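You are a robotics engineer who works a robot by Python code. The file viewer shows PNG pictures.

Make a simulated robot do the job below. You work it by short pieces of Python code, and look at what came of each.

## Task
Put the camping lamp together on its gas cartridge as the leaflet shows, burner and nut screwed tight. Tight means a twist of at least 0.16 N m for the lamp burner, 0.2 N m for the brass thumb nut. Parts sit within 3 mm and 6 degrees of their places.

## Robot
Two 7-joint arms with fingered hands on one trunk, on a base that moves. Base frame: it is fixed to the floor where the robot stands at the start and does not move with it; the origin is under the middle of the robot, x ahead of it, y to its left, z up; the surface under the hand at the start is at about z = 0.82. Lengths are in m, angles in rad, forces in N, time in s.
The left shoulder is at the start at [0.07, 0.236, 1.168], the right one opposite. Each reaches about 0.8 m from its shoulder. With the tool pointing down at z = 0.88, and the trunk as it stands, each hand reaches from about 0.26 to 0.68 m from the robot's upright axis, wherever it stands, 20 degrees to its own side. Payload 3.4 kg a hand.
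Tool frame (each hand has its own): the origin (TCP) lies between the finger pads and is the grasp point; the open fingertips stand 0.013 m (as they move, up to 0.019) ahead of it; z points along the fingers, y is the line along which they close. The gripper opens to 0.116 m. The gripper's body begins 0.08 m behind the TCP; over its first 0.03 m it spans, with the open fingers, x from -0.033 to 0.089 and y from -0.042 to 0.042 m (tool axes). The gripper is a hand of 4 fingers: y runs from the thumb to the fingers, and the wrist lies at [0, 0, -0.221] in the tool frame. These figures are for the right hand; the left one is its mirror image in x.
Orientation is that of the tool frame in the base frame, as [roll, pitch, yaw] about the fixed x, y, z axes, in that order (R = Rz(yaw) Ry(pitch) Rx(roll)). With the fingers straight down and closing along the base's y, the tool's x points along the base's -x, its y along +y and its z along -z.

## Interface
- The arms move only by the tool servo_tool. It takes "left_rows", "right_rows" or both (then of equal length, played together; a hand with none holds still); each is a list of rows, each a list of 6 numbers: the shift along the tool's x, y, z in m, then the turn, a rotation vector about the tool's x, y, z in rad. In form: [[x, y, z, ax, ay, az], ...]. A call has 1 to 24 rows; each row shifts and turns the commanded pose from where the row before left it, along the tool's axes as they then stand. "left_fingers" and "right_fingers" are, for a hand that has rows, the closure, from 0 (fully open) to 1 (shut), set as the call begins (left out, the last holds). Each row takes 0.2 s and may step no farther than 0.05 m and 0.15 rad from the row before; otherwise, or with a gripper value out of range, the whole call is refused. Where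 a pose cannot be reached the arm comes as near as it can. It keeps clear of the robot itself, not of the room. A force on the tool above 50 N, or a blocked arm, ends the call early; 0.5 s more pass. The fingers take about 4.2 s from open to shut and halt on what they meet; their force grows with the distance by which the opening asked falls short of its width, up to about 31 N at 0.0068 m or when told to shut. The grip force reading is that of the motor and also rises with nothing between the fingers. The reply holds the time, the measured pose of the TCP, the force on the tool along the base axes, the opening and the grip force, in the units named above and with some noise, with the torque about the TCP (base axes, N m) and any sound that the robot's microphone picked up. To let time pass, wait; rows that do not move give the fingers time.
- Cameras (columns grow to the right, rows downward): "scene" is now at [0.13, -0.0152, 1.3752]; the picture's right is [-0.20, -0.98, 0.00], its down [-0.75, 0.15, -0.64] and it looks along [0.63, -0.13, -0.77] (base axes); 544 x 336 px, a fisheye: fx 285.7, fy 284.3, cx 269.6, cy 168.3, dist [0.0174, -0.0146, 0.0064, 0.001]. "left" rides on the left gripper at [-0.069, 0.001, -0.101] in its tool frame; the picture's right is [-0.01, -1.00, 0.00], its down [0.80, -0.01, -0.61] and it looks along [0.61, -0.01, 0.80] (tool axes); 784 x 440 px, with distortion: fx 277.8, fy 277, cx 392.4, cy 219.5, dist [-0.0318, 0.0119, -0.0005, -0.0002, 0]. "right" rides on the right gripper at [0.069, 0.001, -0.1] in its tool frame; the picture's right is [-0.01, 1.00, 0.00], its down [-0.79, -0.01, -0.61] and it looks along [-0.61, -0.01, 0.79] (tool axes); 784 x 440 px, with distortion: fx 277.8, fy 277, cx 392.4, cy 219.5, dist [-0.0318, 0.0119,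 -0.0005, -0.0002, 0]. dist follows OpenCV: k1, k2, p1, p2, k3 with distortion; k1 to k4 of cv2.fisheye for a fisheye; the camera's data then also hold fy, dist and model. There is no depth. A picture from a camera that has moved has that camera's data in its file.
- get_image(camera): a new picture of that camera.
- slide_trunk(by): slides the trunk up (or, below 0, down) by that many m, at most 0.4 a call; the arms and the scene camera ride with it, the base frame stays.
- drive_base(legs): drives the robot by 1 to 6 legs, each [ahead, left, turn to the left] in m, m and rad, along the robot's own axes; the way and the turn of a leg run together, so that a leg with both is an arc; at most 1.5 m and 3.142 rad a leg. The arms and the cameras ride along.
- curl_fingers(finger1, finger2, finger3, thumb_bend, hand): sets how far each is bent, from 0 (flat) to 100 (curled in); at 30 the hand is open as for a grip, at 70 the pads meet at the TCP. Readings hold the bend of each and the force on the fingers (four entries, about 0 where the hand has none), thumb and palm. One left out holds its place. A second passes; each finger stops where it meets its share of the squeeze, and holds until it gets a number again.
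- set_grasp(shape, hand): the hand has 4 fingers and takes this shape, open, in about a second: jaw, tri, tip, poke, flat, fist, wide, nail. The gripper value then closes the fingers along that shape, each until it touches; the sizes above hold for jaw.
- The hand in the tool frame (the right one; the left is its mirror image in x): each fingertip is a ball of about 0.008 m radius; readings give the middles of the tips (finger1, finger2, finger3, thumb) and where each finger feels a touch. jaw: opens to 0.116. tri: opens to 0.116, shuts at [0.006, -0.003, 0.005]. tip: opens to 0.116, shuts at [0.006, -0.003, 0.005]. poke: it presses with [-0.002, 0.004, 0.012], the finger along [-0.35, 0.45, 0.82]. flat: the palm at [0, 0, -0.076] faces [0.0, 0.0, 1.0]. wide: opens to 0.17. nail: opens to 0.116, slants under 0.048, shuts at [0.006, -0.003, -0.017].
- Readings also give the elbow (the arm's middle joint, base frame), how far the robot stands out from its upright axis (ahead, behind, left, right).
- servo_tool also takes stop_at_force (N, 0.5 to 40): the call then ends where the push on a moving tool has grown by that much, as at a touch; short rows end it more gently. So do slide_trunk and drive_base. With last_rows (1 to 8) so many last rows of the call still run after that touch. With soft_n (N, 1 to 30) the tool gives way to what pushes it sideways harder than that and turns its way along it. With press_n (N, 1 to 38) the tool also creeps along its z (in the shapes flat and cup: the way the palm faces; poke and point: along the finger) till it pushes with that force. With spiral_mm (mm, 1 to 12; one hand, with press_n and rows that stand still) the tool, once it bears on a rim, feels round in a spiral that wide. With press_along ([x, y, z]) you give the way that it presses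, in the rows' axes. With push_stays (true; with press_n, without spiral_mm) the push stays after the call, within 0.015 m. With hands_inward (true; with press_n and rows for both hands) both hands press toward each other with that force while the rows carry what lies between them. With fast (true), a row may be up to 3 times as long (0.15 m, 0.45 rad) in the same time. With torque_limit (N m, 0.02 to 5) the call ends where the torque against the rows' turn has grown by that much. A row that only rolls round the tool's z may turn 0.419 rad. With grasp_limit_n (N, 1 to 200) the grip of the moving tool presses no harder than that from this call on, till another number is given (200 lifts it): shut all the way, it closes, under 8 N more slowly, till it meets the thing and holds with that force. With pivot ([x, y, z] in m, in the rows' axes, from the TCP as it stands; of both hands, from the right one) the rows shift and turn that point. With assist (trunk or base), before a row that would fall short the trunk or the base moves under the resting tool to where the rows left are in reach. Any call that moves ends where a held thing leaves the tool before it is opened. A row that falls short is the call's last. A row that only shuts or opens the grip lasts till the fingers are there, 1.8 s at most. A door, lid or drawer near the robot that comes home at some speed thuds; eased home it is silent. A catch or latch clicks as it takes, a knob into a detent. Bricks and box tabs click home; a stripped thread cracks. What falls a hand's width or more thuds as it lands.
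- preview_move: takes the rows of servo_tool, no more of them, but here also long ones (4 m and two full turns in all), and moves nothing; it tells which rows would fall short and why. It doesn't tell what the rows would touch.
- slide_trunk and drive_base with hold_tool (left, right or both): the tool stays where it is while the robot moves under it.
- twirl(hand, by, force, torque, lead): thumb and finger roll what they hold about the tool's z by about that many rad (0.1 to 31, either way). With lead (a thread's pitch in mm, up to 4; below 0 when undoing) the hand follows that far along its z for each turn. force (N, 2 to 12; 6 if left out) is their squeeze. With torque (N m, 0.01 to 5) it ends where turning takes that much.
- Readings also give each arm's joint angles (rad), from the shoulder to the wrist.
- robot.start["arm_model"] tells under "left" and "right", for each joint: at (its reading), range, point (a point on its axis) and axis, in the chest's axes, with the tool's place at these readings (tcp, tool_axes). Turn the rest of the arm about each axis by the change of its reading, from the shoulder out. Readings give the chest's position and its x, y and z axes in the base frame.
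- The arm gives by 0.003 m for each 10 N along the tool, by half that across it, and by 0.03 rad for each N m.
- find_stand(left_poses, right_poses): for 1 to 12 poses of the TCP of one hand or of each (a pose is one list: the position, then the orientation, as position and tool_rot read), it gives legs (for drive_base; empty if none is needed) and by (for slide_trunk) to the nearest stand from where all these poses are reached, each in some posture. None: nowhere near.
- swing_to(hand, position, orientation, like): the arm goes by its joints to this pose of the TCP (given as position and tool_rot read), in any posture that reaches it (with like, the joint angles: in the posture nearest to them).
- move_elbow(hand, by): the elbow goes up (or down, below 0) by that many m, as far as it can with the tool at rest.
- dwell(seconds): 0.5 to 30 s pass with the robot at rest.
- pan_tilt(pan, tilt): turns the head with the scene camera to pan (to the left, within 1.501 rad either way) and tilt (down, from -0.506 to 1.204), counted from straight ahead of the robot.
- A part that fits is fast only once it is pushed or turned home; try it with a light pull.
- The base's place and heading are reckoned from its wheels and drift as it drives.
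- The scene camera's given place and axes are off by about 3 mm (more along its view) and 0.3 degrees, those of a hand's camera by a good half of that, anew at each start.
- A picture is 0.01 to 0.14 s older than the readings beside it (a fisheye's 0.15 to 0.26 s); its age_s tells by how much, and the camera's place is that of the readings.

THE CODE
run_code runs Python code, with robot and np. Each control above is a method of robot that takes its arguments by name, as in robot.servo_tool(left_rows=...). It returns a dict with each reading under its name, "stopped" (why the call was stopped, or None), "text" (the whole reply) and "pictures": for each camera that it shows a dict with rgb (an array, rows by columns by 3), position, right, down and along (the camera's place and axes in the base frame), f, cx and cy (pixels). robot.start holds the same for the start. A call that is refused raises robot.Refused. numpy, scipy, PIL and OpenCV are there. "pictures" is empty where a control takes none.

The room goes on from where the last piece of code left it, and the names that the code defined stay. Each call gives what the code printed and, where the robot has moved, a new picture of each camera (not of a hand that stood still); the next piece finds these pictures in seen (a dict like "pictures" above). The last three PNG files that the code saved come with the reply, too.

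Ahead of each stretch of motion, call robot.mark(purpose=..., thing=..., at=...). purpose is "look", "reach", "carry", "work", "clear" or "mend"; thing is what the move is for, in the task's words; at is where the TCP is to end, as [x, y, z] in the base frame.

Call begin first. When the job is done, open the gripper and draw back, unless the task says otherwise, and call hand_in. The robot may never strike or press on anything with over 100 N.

Request:
begin()

```text
The code runs in /workdir/runs/start0.
time_s: 0.0
left_position: [0.4715, 0.2214, 1.0964]
left_tool_rot: [3.14, -0.002, 3.141]
left_contact_force: [0.0, 0.7, 0.2]
left_wrist_torque: [0.04, 0.01, 0.0]
left_finger_gap: 0.1161
left_grip_force: 0.0
left_shape: jaw
left_bend: [30.0, 30.0, 30.0, 30.0]
left_finger forces: [0.0, 0.0, 0.0, 0.1, 0.0, 0.0]
left_fingertips: [[-0.0189, 0.0658, 0.0046], [0.0185, 0.0661, 0.0051], [0.0188, -0.0665, 0.0044], [-0.0195, -0.0659, 0.0051]]
left_joint angles: [1.607, 0.817, -1.148, 1.696, -1.485, 2.011, -0.667]
left_elbow: [0.275, 0.4164, 1.1845]
right_position: [0.5294, -0.2103, 1.1005]
right_tool_rot: [3.14, -0.001, 3.14]
right_contact_force: [-0.5, 0.5, 0.2]
right_wrist_torque: [-0.01, 0.0, 0.0]
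right_finger_gap: 0.1159
right_grip_force: 0.1
right_shape: jaw
right_bend: [30.0, 30.0, 30.0, 30.0]
right_finger forces: [0.0, 0.1, 0.1, 0.0, 0.1, 0.0]
right_fingertips: [[0.0187, 0.0659, 0.005], [-0.0192, 0.0661, 0.0053], [-0.0193, -0.0664, 0.0051], [0.0188, -0.0649, 0.0058]]
right_joint angles: [1.63, 0.634, -1.164, 1.384, -1.607, 2.012, 2.321]
right_elbow: [0.3043, -0.3769, 1.1924]
trunk travel left (down, up): [-0.674, 0.266]
robot x, y, heading: [-0.0014, 0.0008, 0.006]
stands out: [0.58, 0.263, 0.492, 0.452]
chest position: [0.0039, 0.0003, 1.168]
chest axes: [[1.0, 0.0, -0.0032], [0.0, 1.0, -0.0001], [0.0032, 0.0001, 1.0]]
head pan, tilt: [-0.201, 0.871]
at 0 s; pictures: scene, right, left
```

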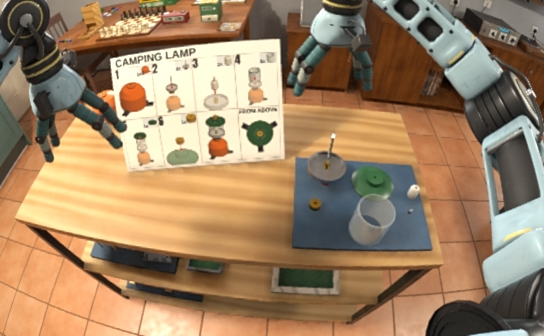

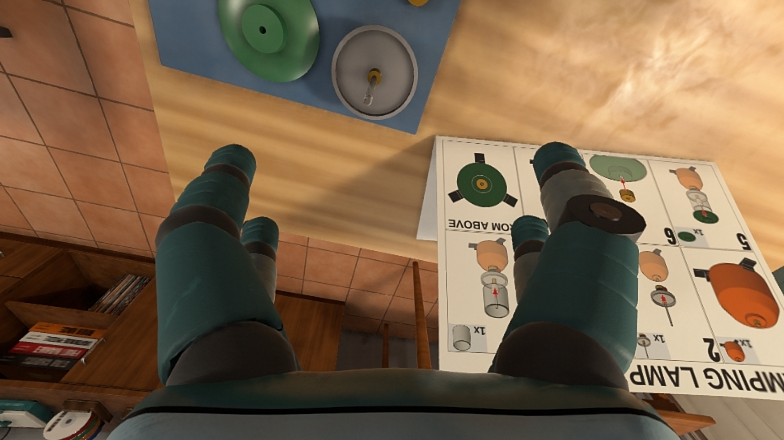

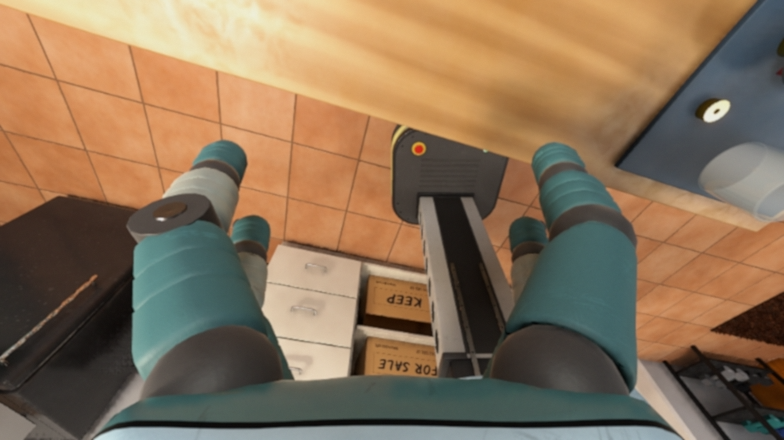

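```python
from PIL import Image
import cv2
print(robot.start.keys())
for k,v in robot.start['pictures'].items():
    print(k,{a:b for a,b in v.items() if a!='rgb'})
def crop(img,box,s,name):
    im=Image.fromarray(img).crop(box); im=im.resize((im.width*s,im.height*s),Image.LANCZOS); im.save(name)
P=robot.start['pictures']
crop(P['scene']['rgb'],(90,30,300,180),6,'a.png')
crop(P['scene']['rgb'],(280,120,450,260),7,'b.png')
im=Image.fromarray(P['right']['rgb']).crop((400,120,784,420)).rotate(180).resize((1536,1200),Image.LANCZOS); im.save('c.png')
print(robot.start['arm_model'])
```

```text
dict_keys(['stopped', 'text', 'time_s', 'left_position', 'left_tool_rot', 'left_contact_force', 'left_wrist_torque', 'left_finger_gap', 'left_grip_force', 'left_shape', 'left_bend', 'left_finger forces', 'left_fingertips', 'left_joint angles', 'left_elbow', 'right_position', 'right_tool_rot', 'right_contact_force', 'right_wrist_torque', 'right_finger_gap', 'right_grip_force', 'right_shape', 'right_bend', 'right_finger forces', 'right_fingertips', 'right_joint angles', 'right_elbow', 'trunk travel left (down, up)', 'robot x, y, heading', 'stands out', 'chest position', 'chest axes', 'head pan, tilt', 'pictures', 'arm_model'])
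scene {'position': array([ 0.13  , -0.0152,  1.3752]), 'right': array([-1.991e-01, -9.800e-01,  7.000e-04]), 'down': array([-0.7512,  0.1521, -0.6423]), 'along': array([ 0.6294, -0.1285, -0.7664]), 'f': 285.7, 'cx': 269.6, 'cy': 168.3, 'fy': 284.3, 'dist': array([ 0.0174, -0.0146,  0.0064,  0.001 ]), 'model': 'fisheye', 'age_s': 0.178}
right {'position': array([ 0.4608, -0.2114,  1.2007]), 'right': array([8.4e-03, 1.0e+00, 4.0e-04]), 'down': array([ 0.7955, -0.007 ,  0.6059]), 'along': array([ 0.6058, -0.0047, -0.7956]), 'f': 277.8, 'cx': 392.4, 'cy': 219.5, 'fy': 277.0, 'dist': array([-0.0318,  0.0119, -0.0005, -0.0002,  0.    ]), 'model': 'radial', 'age_s': 0.044}
left {'position': array([0.5393, 0.2206, 1.1937]), 'right': array([ 8.4e-03, -1.0e+00, -3.0e-04]), 'down': array([-0.7937, -0.0068,  0.6083]), 'along': array([-0.6083, -0.0049, -0.7937]), 'f': 277.8, 'cx': 392.4, 'cy': 219.5, 'fy': 277.0, 'dist': array([-0.0318,  0.0119, -0.0005, -0.0002,  0.    ]), 'model': 'radial', 'age_s': 0.028}
{'left': {'at': [1.60727, 0.81751, -1.14843, 1.69663, -1.48475, 2.01114, -0.66706], 'range': [[-1.15192, 2.96706], [-0.40143, 2.56563], [-2.56563, 2.56563], [0.03491, 2.51327], [-2.86234, 2.86234], [-2.00713, 2.00713], [-3.00197, 3.00197]], 'point': [[0.0663, 0.1691, 0.0003], [0.0663, 0.236, 0.0003], [0.1224, 0.2958, 0.0026], [0.2718, 0.4176, 0.0203], [0.3478, 0.367, 0.0643], [0.4628, 0.2204, 0.1529], [0.4631, 0.2204, 0.0979]], 'axis': [[0.0, -1.0, -0.0001], [-0.0397, -0.0001, 0.9992], [-0.6836, -0.7294, -0.0272], [0.335, -0.2804, -0.8995], [-0.5576, 0.7106, -0.4291], [0.7855, 0.6189, 0.0041], [-0.0051, -0.0001, 1.0]], 'slides': [False, False, False, False, False, False, False], 'tcp': [0.464, 0.2204, -0.0686], 'tool_axes': [[-1.0, -0.0002, -0.0051], [-0.0002, 1.0, 0.0001], [0.0051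, 0.0001, -1.0]]}, 'right': {'at': [1.63066, 0.63443, -1.16466, 1.38405, -1.6078, 2.01219, 2.32181], 'range': [[-1.15192, 2.96706], [-0.40143, 2.56563], [-2.56563, 2.56563], [0.03491, 2.51327], [-2.86234, 2.86234], [-2.00713, 2.00713], [-3.00197, 3.00197]], 'point': [[0.0663, -0.1693, 0.0003], [0.0663, -0.2362, 0.0003], [0.1322, -0.2849, 0.0044], [0.301, -0.3771, 0.0264], [0.3849, -0.3378, 0.0674], [0.5208, -0.2105, 0.1562], [0.5211, -0.2105, 0.1012]], 'axis': [[0.0, -1.0, -0.0001], [0.0629, 0.0001, -0.998], [0.8038, -0.5927, 0.0506], [-0.2915, -0.3183, 0.9021], [0.6587, 0.617, 0.4306], [-0.6823, 0.731, -0.0036], [0.0052, 0.0, -1.0]], 'slides': [False, False, False, False, False, False, False], 'tcp': [0.522, -0.2105, -0.0652], 'tool_axes': [[-1.0, 0.0001, -0.0052], [0.0001, 1.0, 0.0], [0.0052, 0.0, -1.0]]}}
at 0 s; pictures: a.png, b.png, c.png
```

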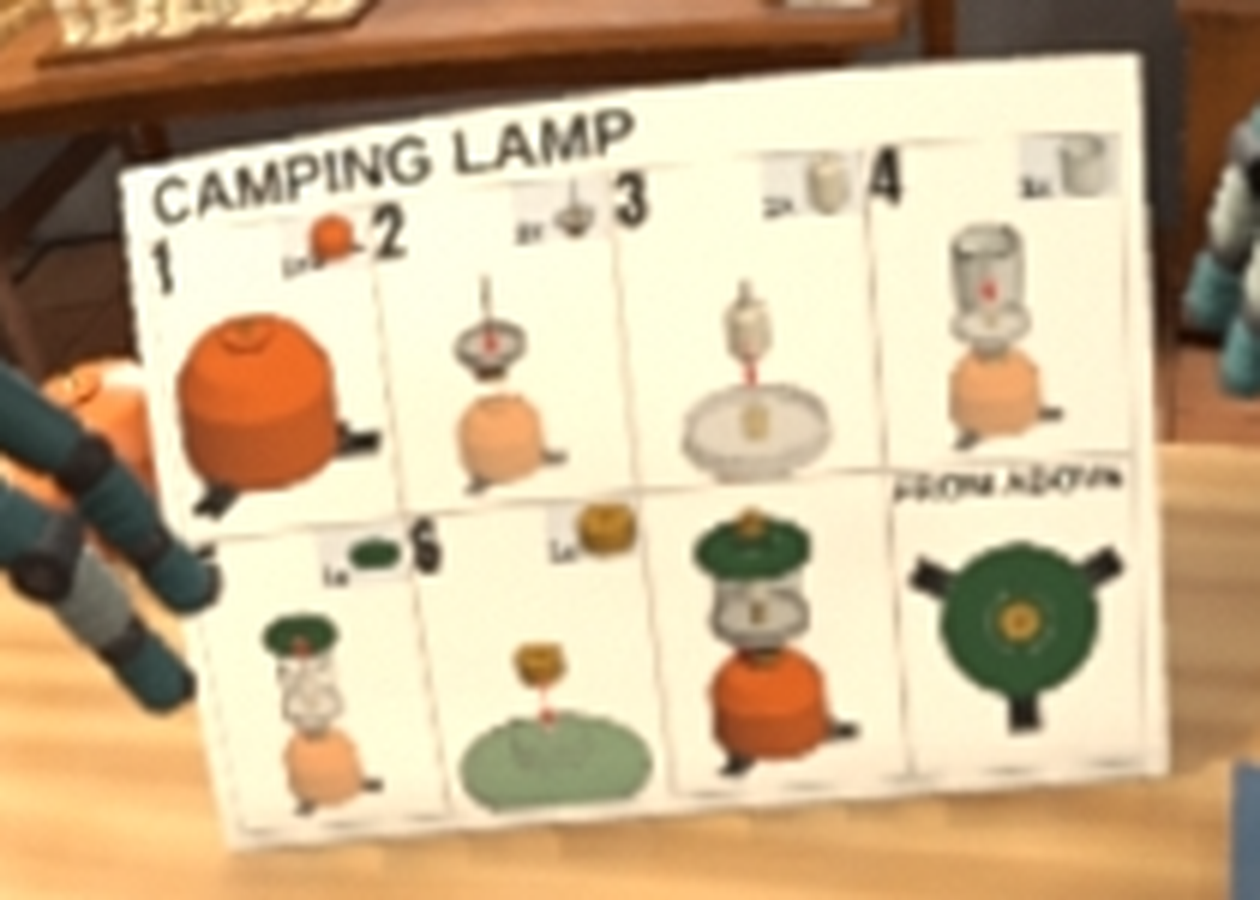

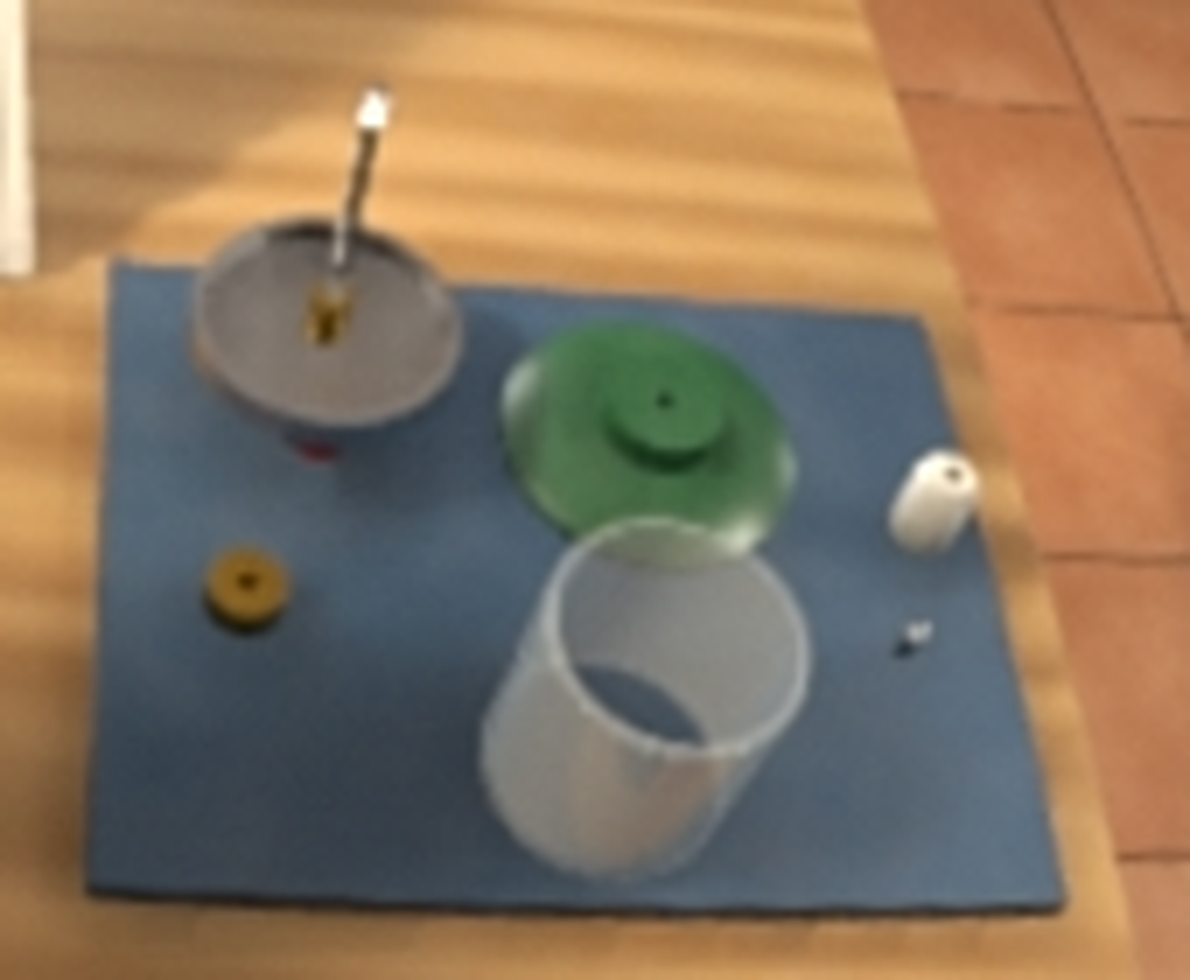

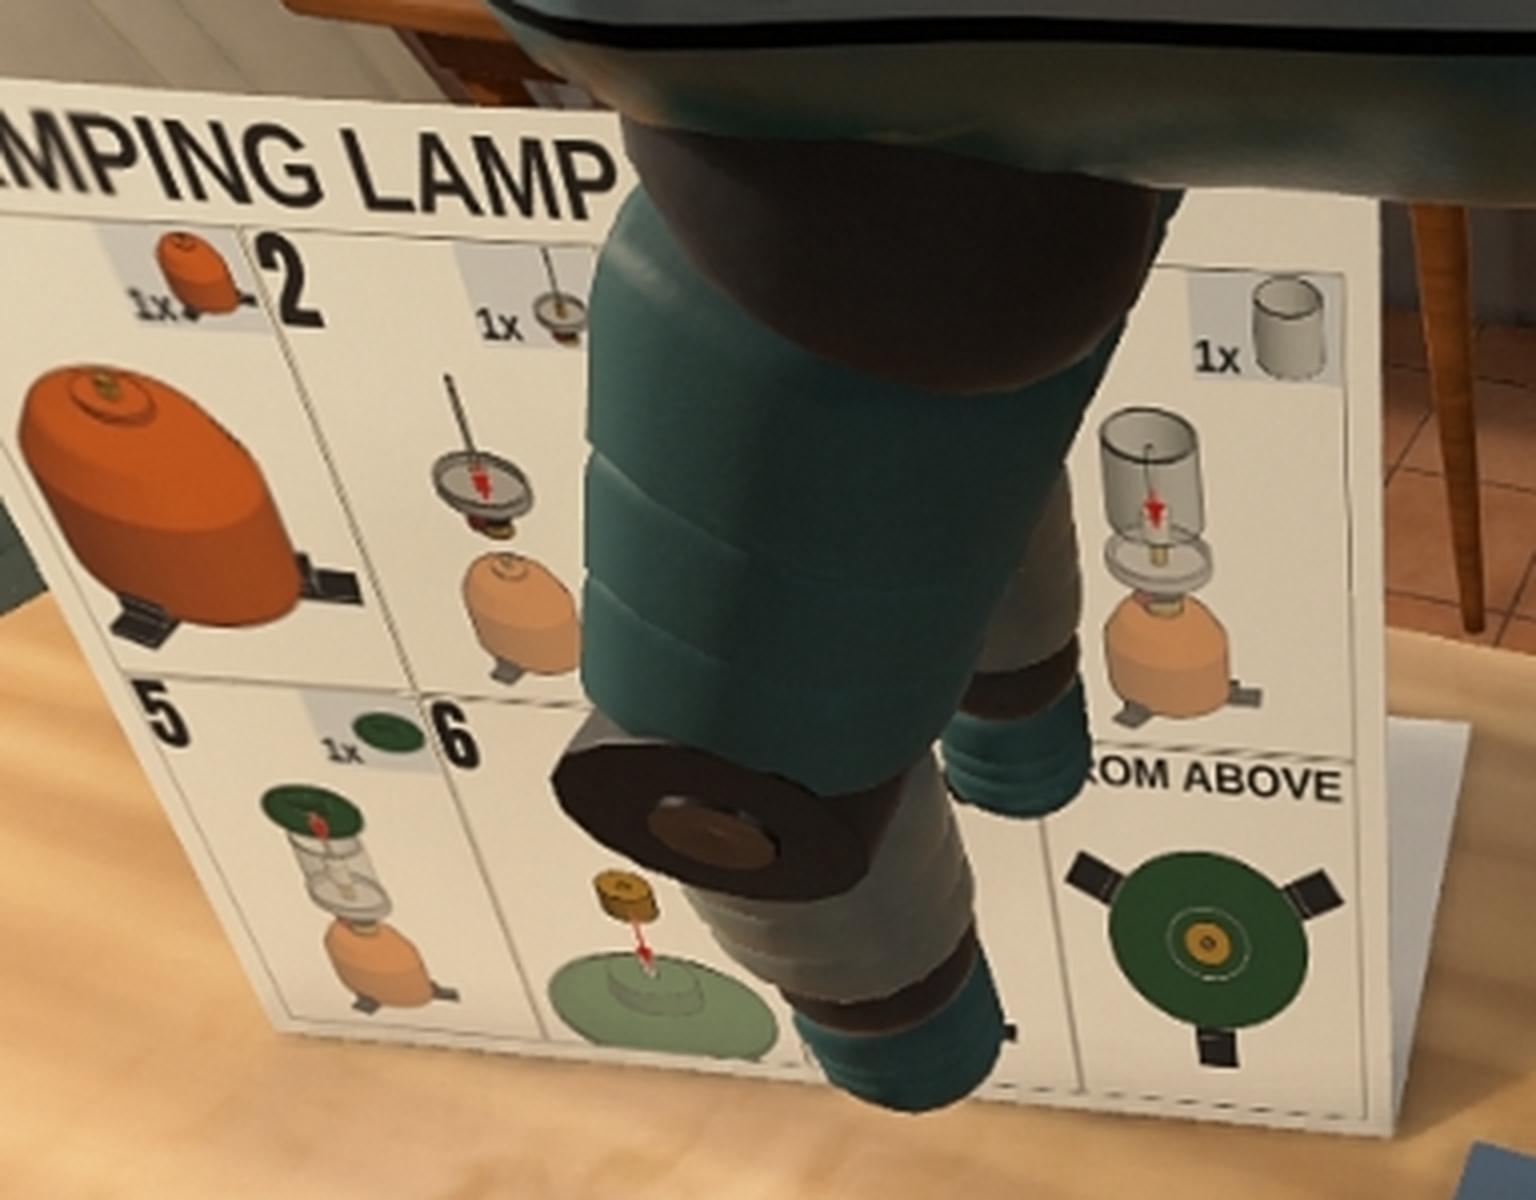

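```python
from scipy.spatial.transform import Rotation as Rot
np.set_printoptions(precision=4,suppress=True)
def Kof(c): return np.array([[c['f'],0,c['cx']],[0,c['fy'],c['cy']],[0,0,1.]])
def ray(c,u,v):
    p=np.array([[[u,v]]],float)
    if c['model']=='fisheye': n=cv2.fisheye.undistortPoints(p,Kof(c),np.array(c['dist']))[0,0]
    else: n=cv2.undistortPointsIter(p,Kof(c),np.array(c['dist']),None,None,(3,100,1e-9))[0,0]
    d=n[0]*np.array(c['right'])+n[1]*np.array(c['down'])+np.array(c['along'])
    return np.array(c['position']),d/np.linalg.norm(d)
def onz(c,u,v,z):
    o,d=ray(c,u,v); return o+d*(z-o[2])/d[2]
def proj(c,X):
    X=np.atleast_2d(X)-np.array(c['position'])
    Y=np.stack([X@c['right'],X@c['down'],X@c['along']],1)
    if c['model']=='fisheye': p,_=cv2.fisheye.projectPoints(Y[None],np.zeros(3),np.zeros(3),Kof(c),np.array(c['dist']))
    else: p,_=cv2.projectPoints(Y,np.zeros(3),np.zeros(3),Kof(c),np.array(c['dist']))
    return p.reshape(-1,2)
def tri(obs):
    A=np.zeros((3,3));b=np.zeros(3);R=[]
    for c,u,v in obs:
        o,d=ray(c,u,v);M=np.eye(3)-np.outer(d,d);A+=M;b+=M@o;R.append((o,M))
    X=np.linalg.solve(A,b)
    return X,[np.linalg.norm(M@(X-o)) for o,M in R]
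def avg(cam,n=8):
    L=[robot.get_image(camera=cam)['pictures'][cam] for i in range(n)]
    c=dict(L[-1]); c['rgb']=np.mean([l['rgb'].astype(float) for l in L],0).round().astype(np.uint8)
    for k in ['position','right','down','along']: c[k]=np.mean([l[k] for l in L],0)
    return c
from PIL import ImageDraw
def zoom(c,box,s,name,pts=None,grid=10,gain=1.0):
    img=c['rgb'] if isinstance(c,dict) else c
    if gain!=1: img=(255*(img/255.)**(1/gain)).astype(np.uint8)
    im=Image.fromarray(img).crop(box); im=im.resize((im.width*s,im.height*s),Image.BICUBIC)
    d=ImageDraw.Draw(im)
    for u in range((box[0]//grid+1)*grid,box[2],grid):
        x=(u-box[0]+.5)*s; d.line([(x,0),(x,8)],fill=(255,0,255)); d.text((x+2,8),str(u),fill=(255,0,255))
    for v in range((box[1]//grid+1)*grid,box[3],grid):
        y=(v-box[1]+.5)*s; d.line([(0,y),(8,y)],fill=(255,0,255)); d.text((10,y-5),str(v),fill=(255,0,255))
    if pts is not None:
        for u,v in pts:
            x=(u-box[0]+.5)*s;y=(v-box[1]+.5)*s; d.ellipse([x-1,y-1,x+1,y+1],fill=(255,0,0))
    im.save(name)
S0=avg('scene');R0=avg('right');L0=avg('left')
zoom(S0,(60,70,160,150),10,'a.png')
zoom(R0,(200,0,460,140),5,'b.png',grid=20)
zoom(L0,(600,0,784,240),5,'c.png',grid=20)
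print(robot.get_image(camera='scene')['text'])
```

```text
taken
at 0 s; pictures: a.png, b.png, c.png
```

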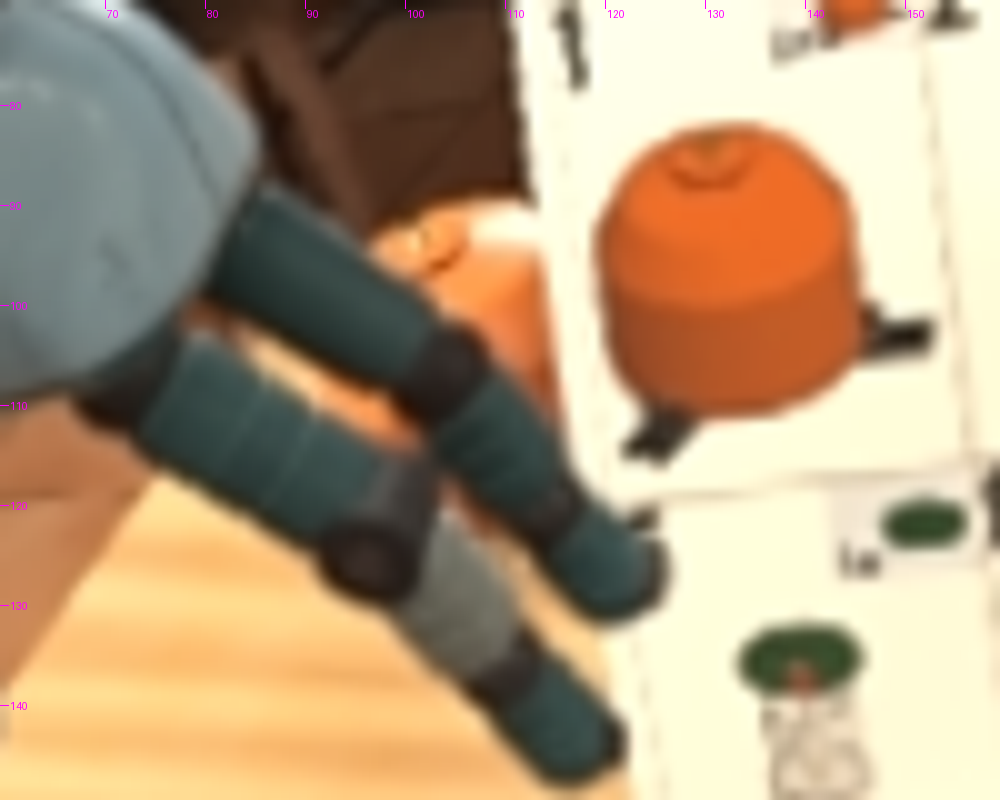

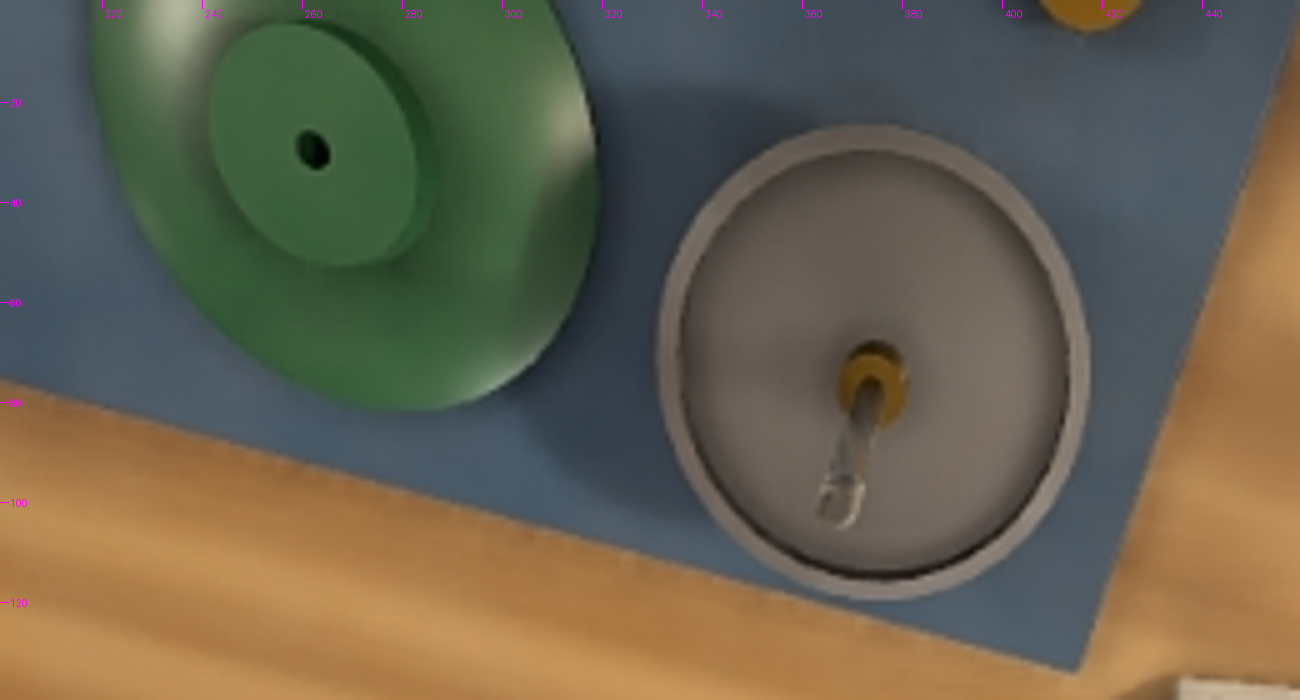

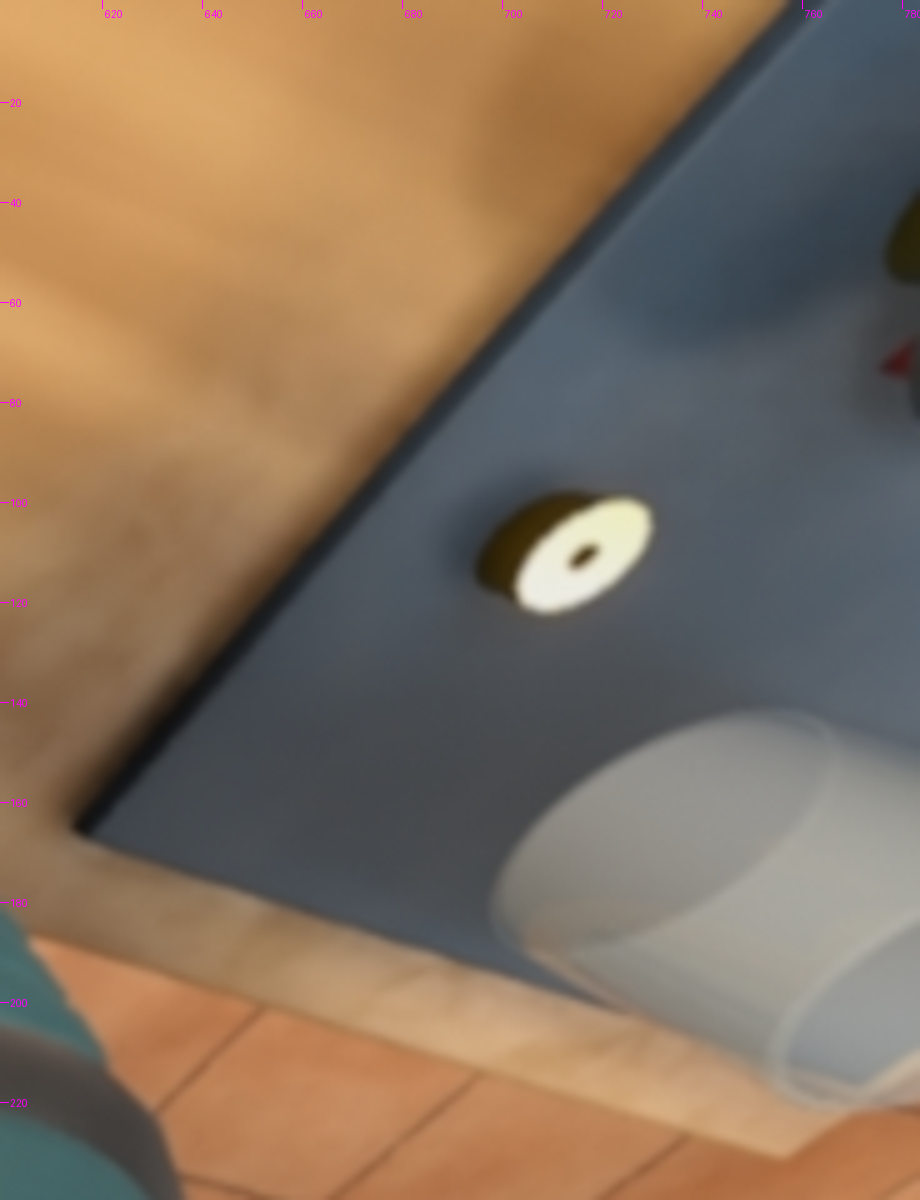

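```python
zoom(S0,(285,120,365,220),12,'a.png')
zoom(S0,(340,150,440,255),12,'b.png')
zoom(R0,(640,100,784,420),4,'c.png',grid=20)
```

```text
at 0 s; pictures: a.png, b.png, c.png
```

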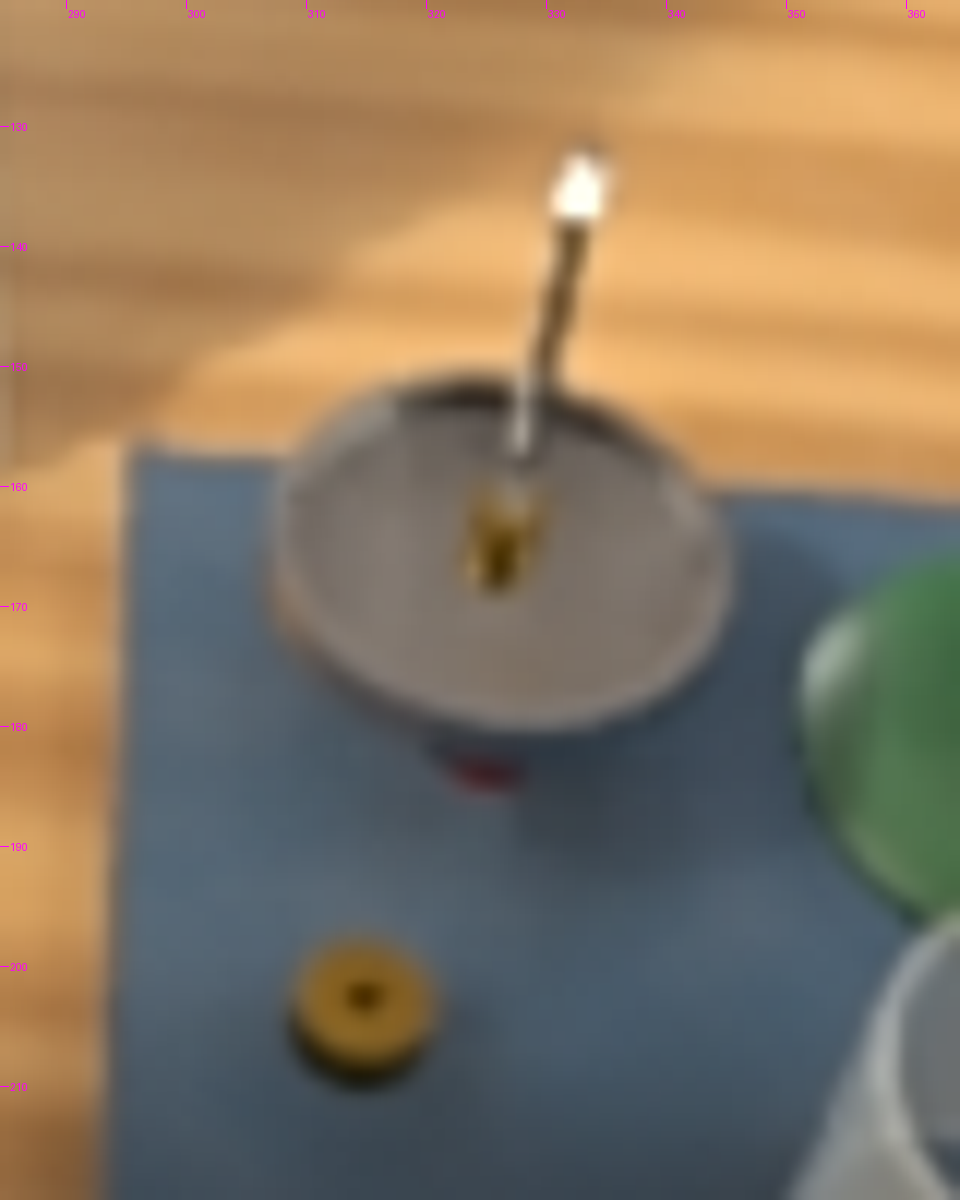

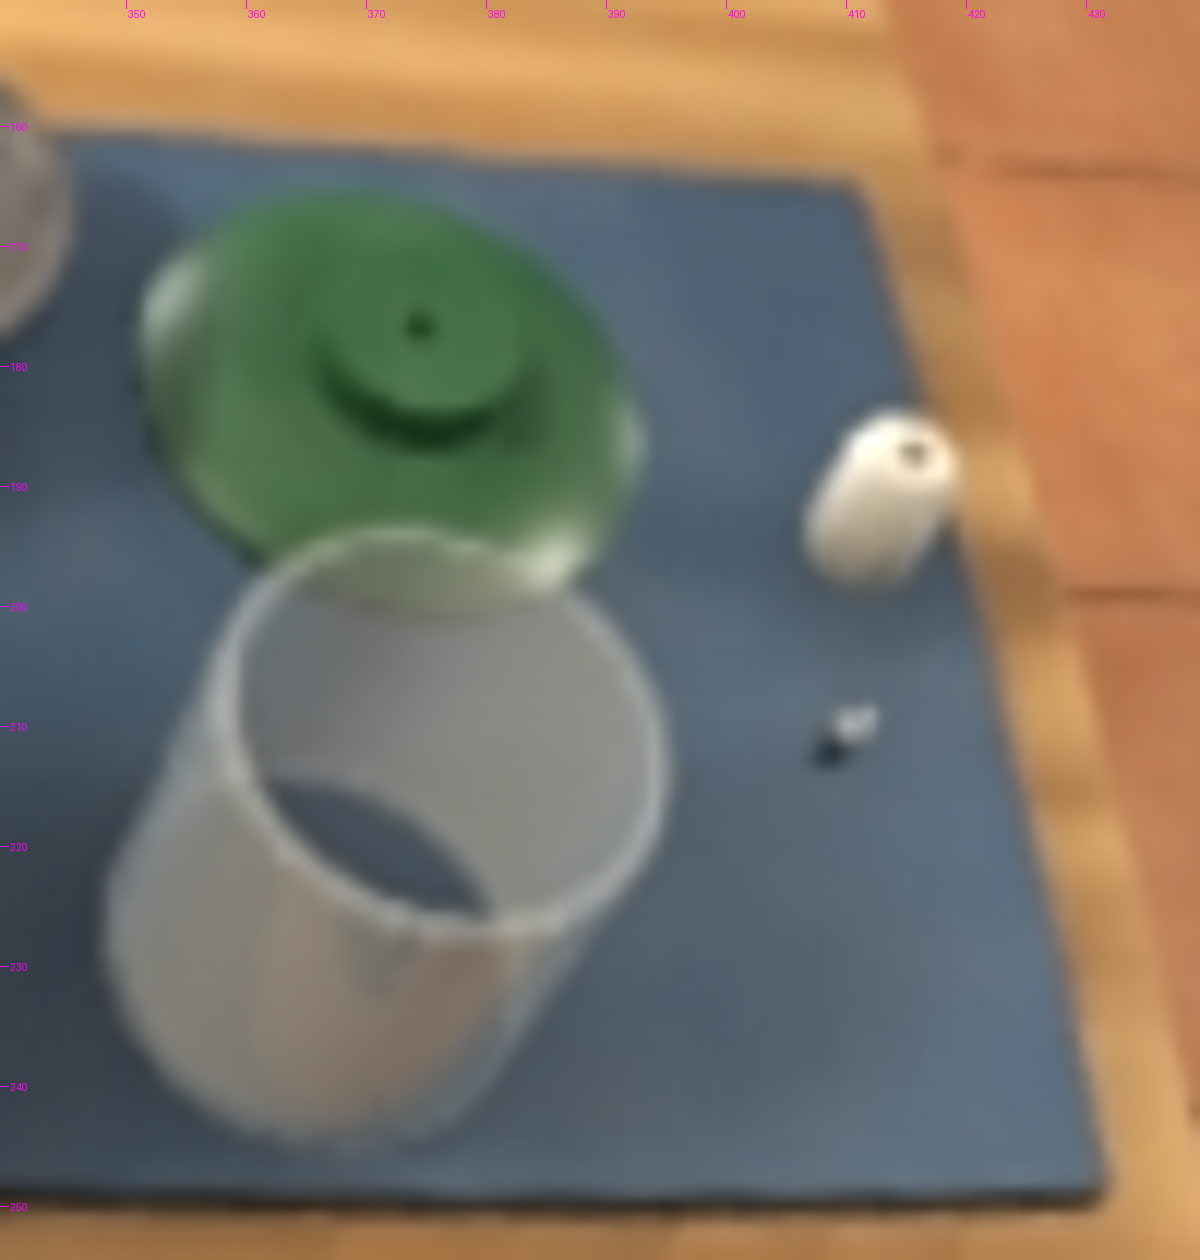

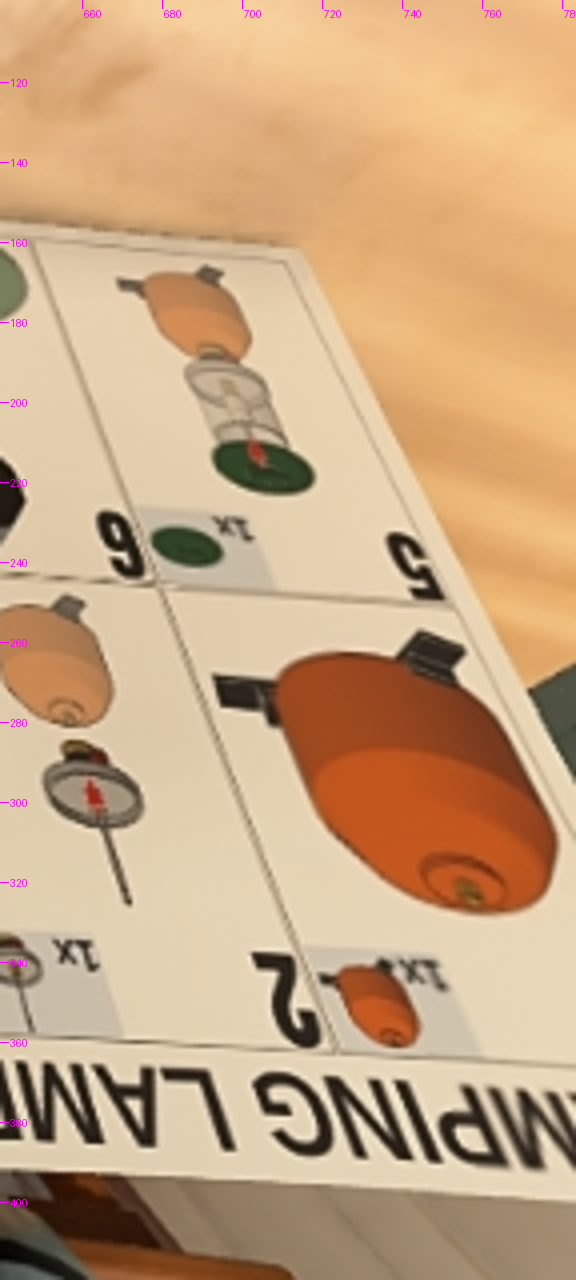

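```python
print('hood hole',tri([(S0,374.4,176.7),(R0,262.1,29.4)]))
print('nut hole',tri([(S0,314.9,202.5),(L0,716.3,110.8)]))
print('mat far left',tri([(S0,295,157),(R0,415,134.3)]))
print('rod tip',tri([(S0,333.2,132.8),(R0,367.3,101.5)]))
print('burner rim c',tri([(S0,326.4,165.4),(R0,374.5,72)]))
print('leaflet BR',tri([(S0,284.5,158.5),(R0,435.3,135.3)]))
print('leaflet BL',tri([(S0,128,171),(R0,714,161.5)]))
print('leaflet TR',tri([(S0,279.5,38.6),(R0,439.5,374)]))
for n,(u,v) in dict(tFL=(16,219),tFR=(441,265),tBR=(401,113),tB=(290,104),tL=(75,117),matNL=(292.5,247),matNR=(431.5,249),matFR=(411,164.5),mantle=(411,194.5),screw=(408.5,212),glass=(365.5,229.5)).items(): print(n,onz(S0,u,v,0.82))
for z in (0.9,0.92,0.94): print('cart',onz(S0,101.5,93,z))
print(onz(R0,416,239,0.82))
```

```text
hood hole (array([ 0.4744, -0.3416,  0.8641]), [np.float64(0.001402084936322172), np.float64(0.001402084936322246)])
nut hole (array([ 0.4458, -0.1816,  0.8457]), [np.float64(0.001585684061715428), np.float64(0.001585684061715432)])
mat far left (array([ 0.598 , -0.1797,  0.8323]), [np.float64(0.002651358390050333), np.float64(0.0026513583900502247)])
rod tip (array([ 0.516 , -0.2283,  0.9853]), [np.float64(0.0023338693241503755), np.float64(0.002333869324150344)])
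burner rim c (array([ 0.512 , -0.2276,  0.8874]), [np.float64(0.0025705379221113425), np.float64(0.0025705379221113572)])
leaflet BR (array([ 0.6001, -0.1521,  0.8304]), [np.float64(0.0022699017331632796), np.float64(0.0022699017331632913)])
leaflet BL (array([0.6424, 0.2665, 0.8285]), [np.float64(0.0021478400866185646), np.float64(0.002147840086618505)])
leaflet TR (array([ 0.7558, -0.1668,  1.0815]), [np.float64(0.007059004130117422), np.float64(0.007059004130116889)])
tFL [0.5429 0.6531 0.82  ]
tFR [ 0.2299 -0.4293  0.82  ]
tBR [ 0.7368 -0.5888  0.82  ]
tB [ 0.8373 -0.226   0.82  ]
tL [0.9729 0.5481 0.82  ]
matNL [ 0.3637 -0.1123  0.82  ]
matNR [ 0.2744 -0.4239  0.82  ]
matFR [ 0.5213 -0.4976  0.82  ]
mantle [ 0.4286 -0.4441  0.82  ]
screw [ 0.3826 -0.4112  0.82  ]
glass [ 0.3666 -0.2835  0.82  ]
cart [0.9604 0.3958 0.9   ]
cart [0.9254 0.3785 0.92  ]
cart [0.8905 0.3612 0.94  ]
[ 0.7958 -0.171   0.82  ]
at 0 s; pictures: none, as the robot has not moved
```

```python
zoom(L0,(0,80,560,440),3,'a.png',grid=20,gain=1.5)
for n,(u,v) in dict(baseRL=(394,215),baseRR=(490,215),baseL=(393,140),baseR=(507,160),estop=(418,149)).items(): print(n,onz(L0,u,v,0.2),onz(L0,u,v,0.3))
for n,(u,v) in dict(blk1=(58,196),blk2=(135,208),dr1=(275,240),dr2=(362,260)).items(): print(n,onz(L0,u,v,0.0))
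zoom(S0,(0,150,544,336),3,'b.png',grid=20,gain=1.5)
```

```text
baseRL [-0.1969  0.2076  0.2   ] [-0.1228  0.2089  0.3   ]
baseRR [-0.1932 -0.2215  0.2   ] [-0.1195 -0.177   0.3   ]
baseL [0.1495 0.2153 0.2   ] [0.1887 0.2159 0.3   ]
baseR [ 0.0739 -0.229   0.2   ] [ 0.1208 -0.1838  0.3   ]
estop [0.115  0.1206 0.2   ] [0.1577 0.1306 0.3   ]
blk1 [-0.2379  1.9487  0.    ]
blk2 [-0.3106  1.5897  0.    ]
dr1 [-0.5312  0.8898  0.    ]
dr2 [-0.6896  0.3962  0.    ]
at 0 s; pictures: a.png, b.png
```

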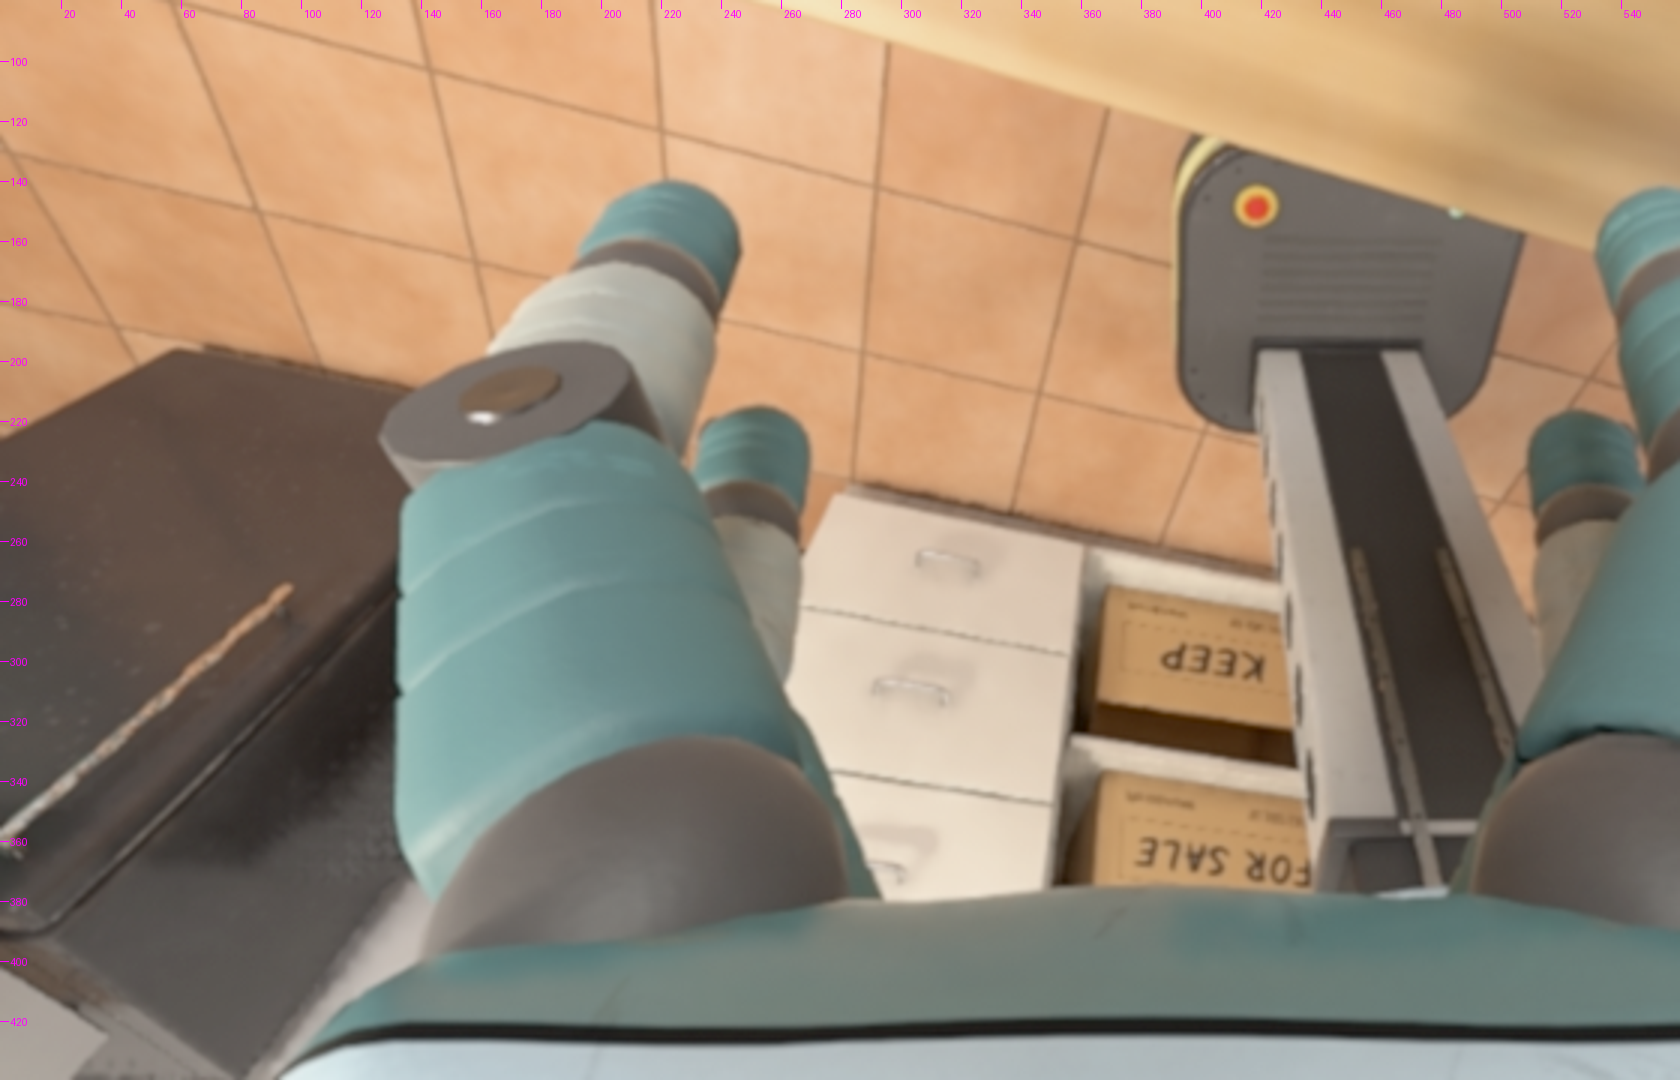

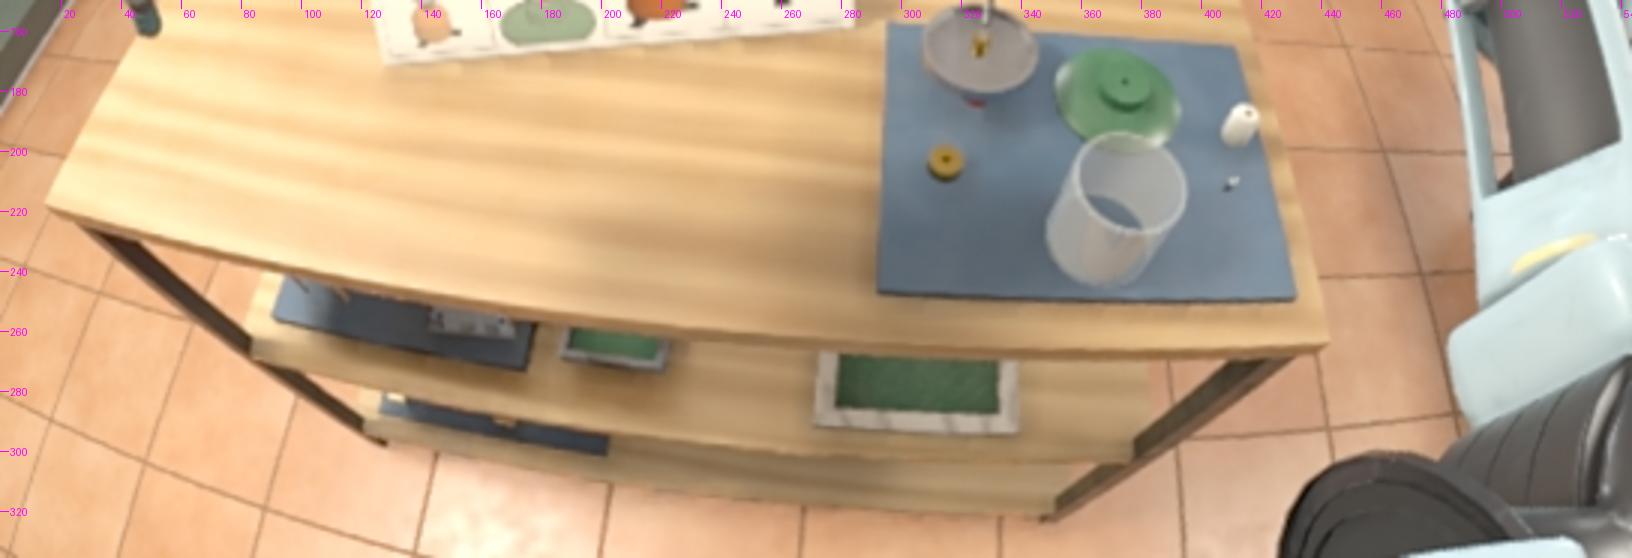

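```python
from scipy.spatial.transform import Slerp
from scipy.interpolate import PchipInterpolator
print(robot.get_image(camera='left').keys())
last=robot.start
def upd(r,show=True,h=None):
    global last
    last={**last,**r}
    if show:
        print('stopped:',r.get('stopped'))
        for k,v in r.items():
            if k in('text','pictures','stopped'): continue
            if h and (k.startswith('left') or k.startswith('right')) and not k.startswith(h): continue
            if k in('chest axes','stands out','head pan, tilt'): continue
            print(' ',k,v)
    return r
def pose(h): return np.array(last[h+'_position']),Rot.from_euler('xyz',last[h+'_tool_rot'])
nT=np.array([0.9607,-0.2778,0]);tT=np.array([0.2778,0.9607,0]);Z=np.array([0,0,1.])
def leg(x,y,th):
    x0,y0,t0=last['robot x, y, heading'];d=th-t0
    v=Rot.from_euler('z',-(t0+d/2)).apply([x-x0,y-y0,0])/np.sinc(d/2/np.pi)
    return [float(v[0]),float(v[1]),float(d)]
D=0.015*nT+0.25*tT
print(leg(D[0],D[1],-0.281))
robot.mark(purpose='reach',thing='gas cartridge',at=[0.90,0.37,0.87])
r=upd(robot.drive_base(legs=[leg(D[0],D[1],-0.281)]))
```

```text
dict_keys(['stopped', 'text', 'taken', 'pictures'])
[0.052396143420590256, 0.24551621799095288, -0.28700000000000003]
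stopped: None
  time_s 2.3
  left_position [0.6001, 0.31, 1.0955]
  left_tool_rot [-3.14, -0.002, 2.851]
  left_contact_force [0.2, 0.6, 0.3]
  left_wrist_torque [0.0, 0.02, -0.01]
  left_finger_gap 0.1161
  left_grip_force 0.0
  left_shape jaw
  left_bend [30.0, 30.0, 30.0, 30.0]
  left_finger forces [0.0, 0.0, 0.0, 0.1, 0.1, 0.0]
  left_fingertips [[-0.0189, 0.0658, 0.0046], [0.0185, 0.0661, 0.0051], [0.0188, -0.0665, 0.0044], [-0.0195, -0.0659, 0.0051]]
  left_joint angles [1.607, 0.817, -1.148, 1.695, -1.485, 2.012, -0.668]
  left_elbow [0.4675, 0.5546, 1.1856]
  right_position [0.5337, -0.1197, 1.0983]
  right_tool_rot [-3.139, -0.003, 2.85]
  right_contact_force [1.0, -0.4, 0.2]
  right_wrist_torque [-0.04, 0.03, 0.01]
  right_finger_gap 0.1159
  right_grip_force 0.0
  right_shape jaw
  right_bend [30.0, 30.0, 30.0, 30.0]
  right_finger forces [0.0, 0.0, 0.0, 0.1, 0.0, 0.0]
  right_fingertips [[0.0187, 0.0659, 0.005], [-0.0192, 0.0661, 0.0053], [-0.0193, -0.0664, 0.0051], [0.0188, -0.0649, 0.0058]]
  right_joint angles [1.632, 0.632, -1.166, 1.381, -1.607, 2.012, 2.321]
  right_elbow [0.2705, -0.2161, 1.1942]
  trunk travel left (down, up) [-0.674, 0.266]
  robot x, y, heading [0.083, 0.2351, -0.285]
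  chest position [0.0902, 0.2331, 1.168]
at 2 s; pictures: scene, right, left
```

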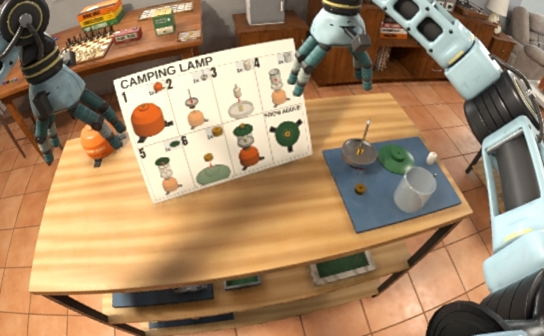

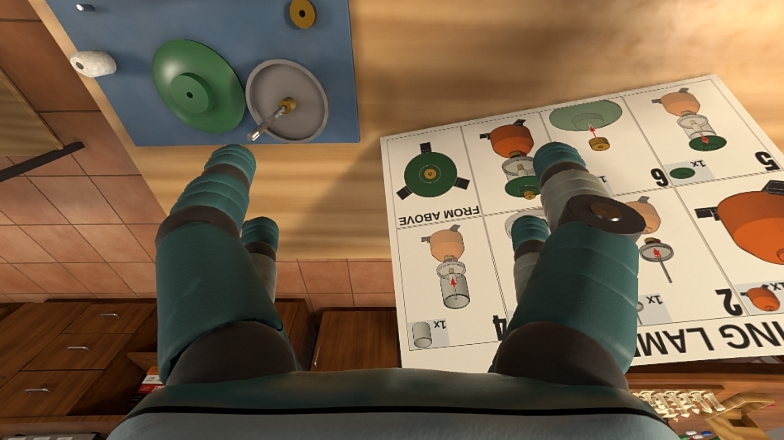

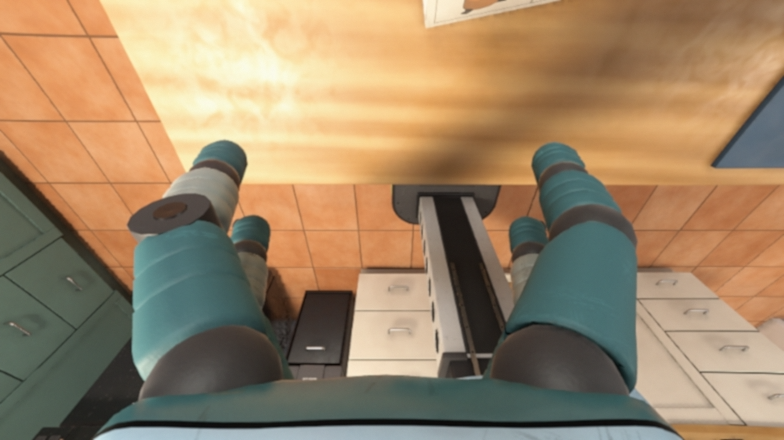

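```python
S1=avg('scene');R1=avg('right');L1=avg('left')
zoom(S1,(60,105,140,180),12,'a.png')
zoom(R1,(60,0,370,160),5,'b.png',grid=20)
im=Image.fromarray(R1['rgb']).crop((380,70,784,380)).rotate(180).resize((1616,1240),Image.LANCZOS); im.save('c.png')
```

```text
at 2 s; pictures: a.png, b.png, c.png
```

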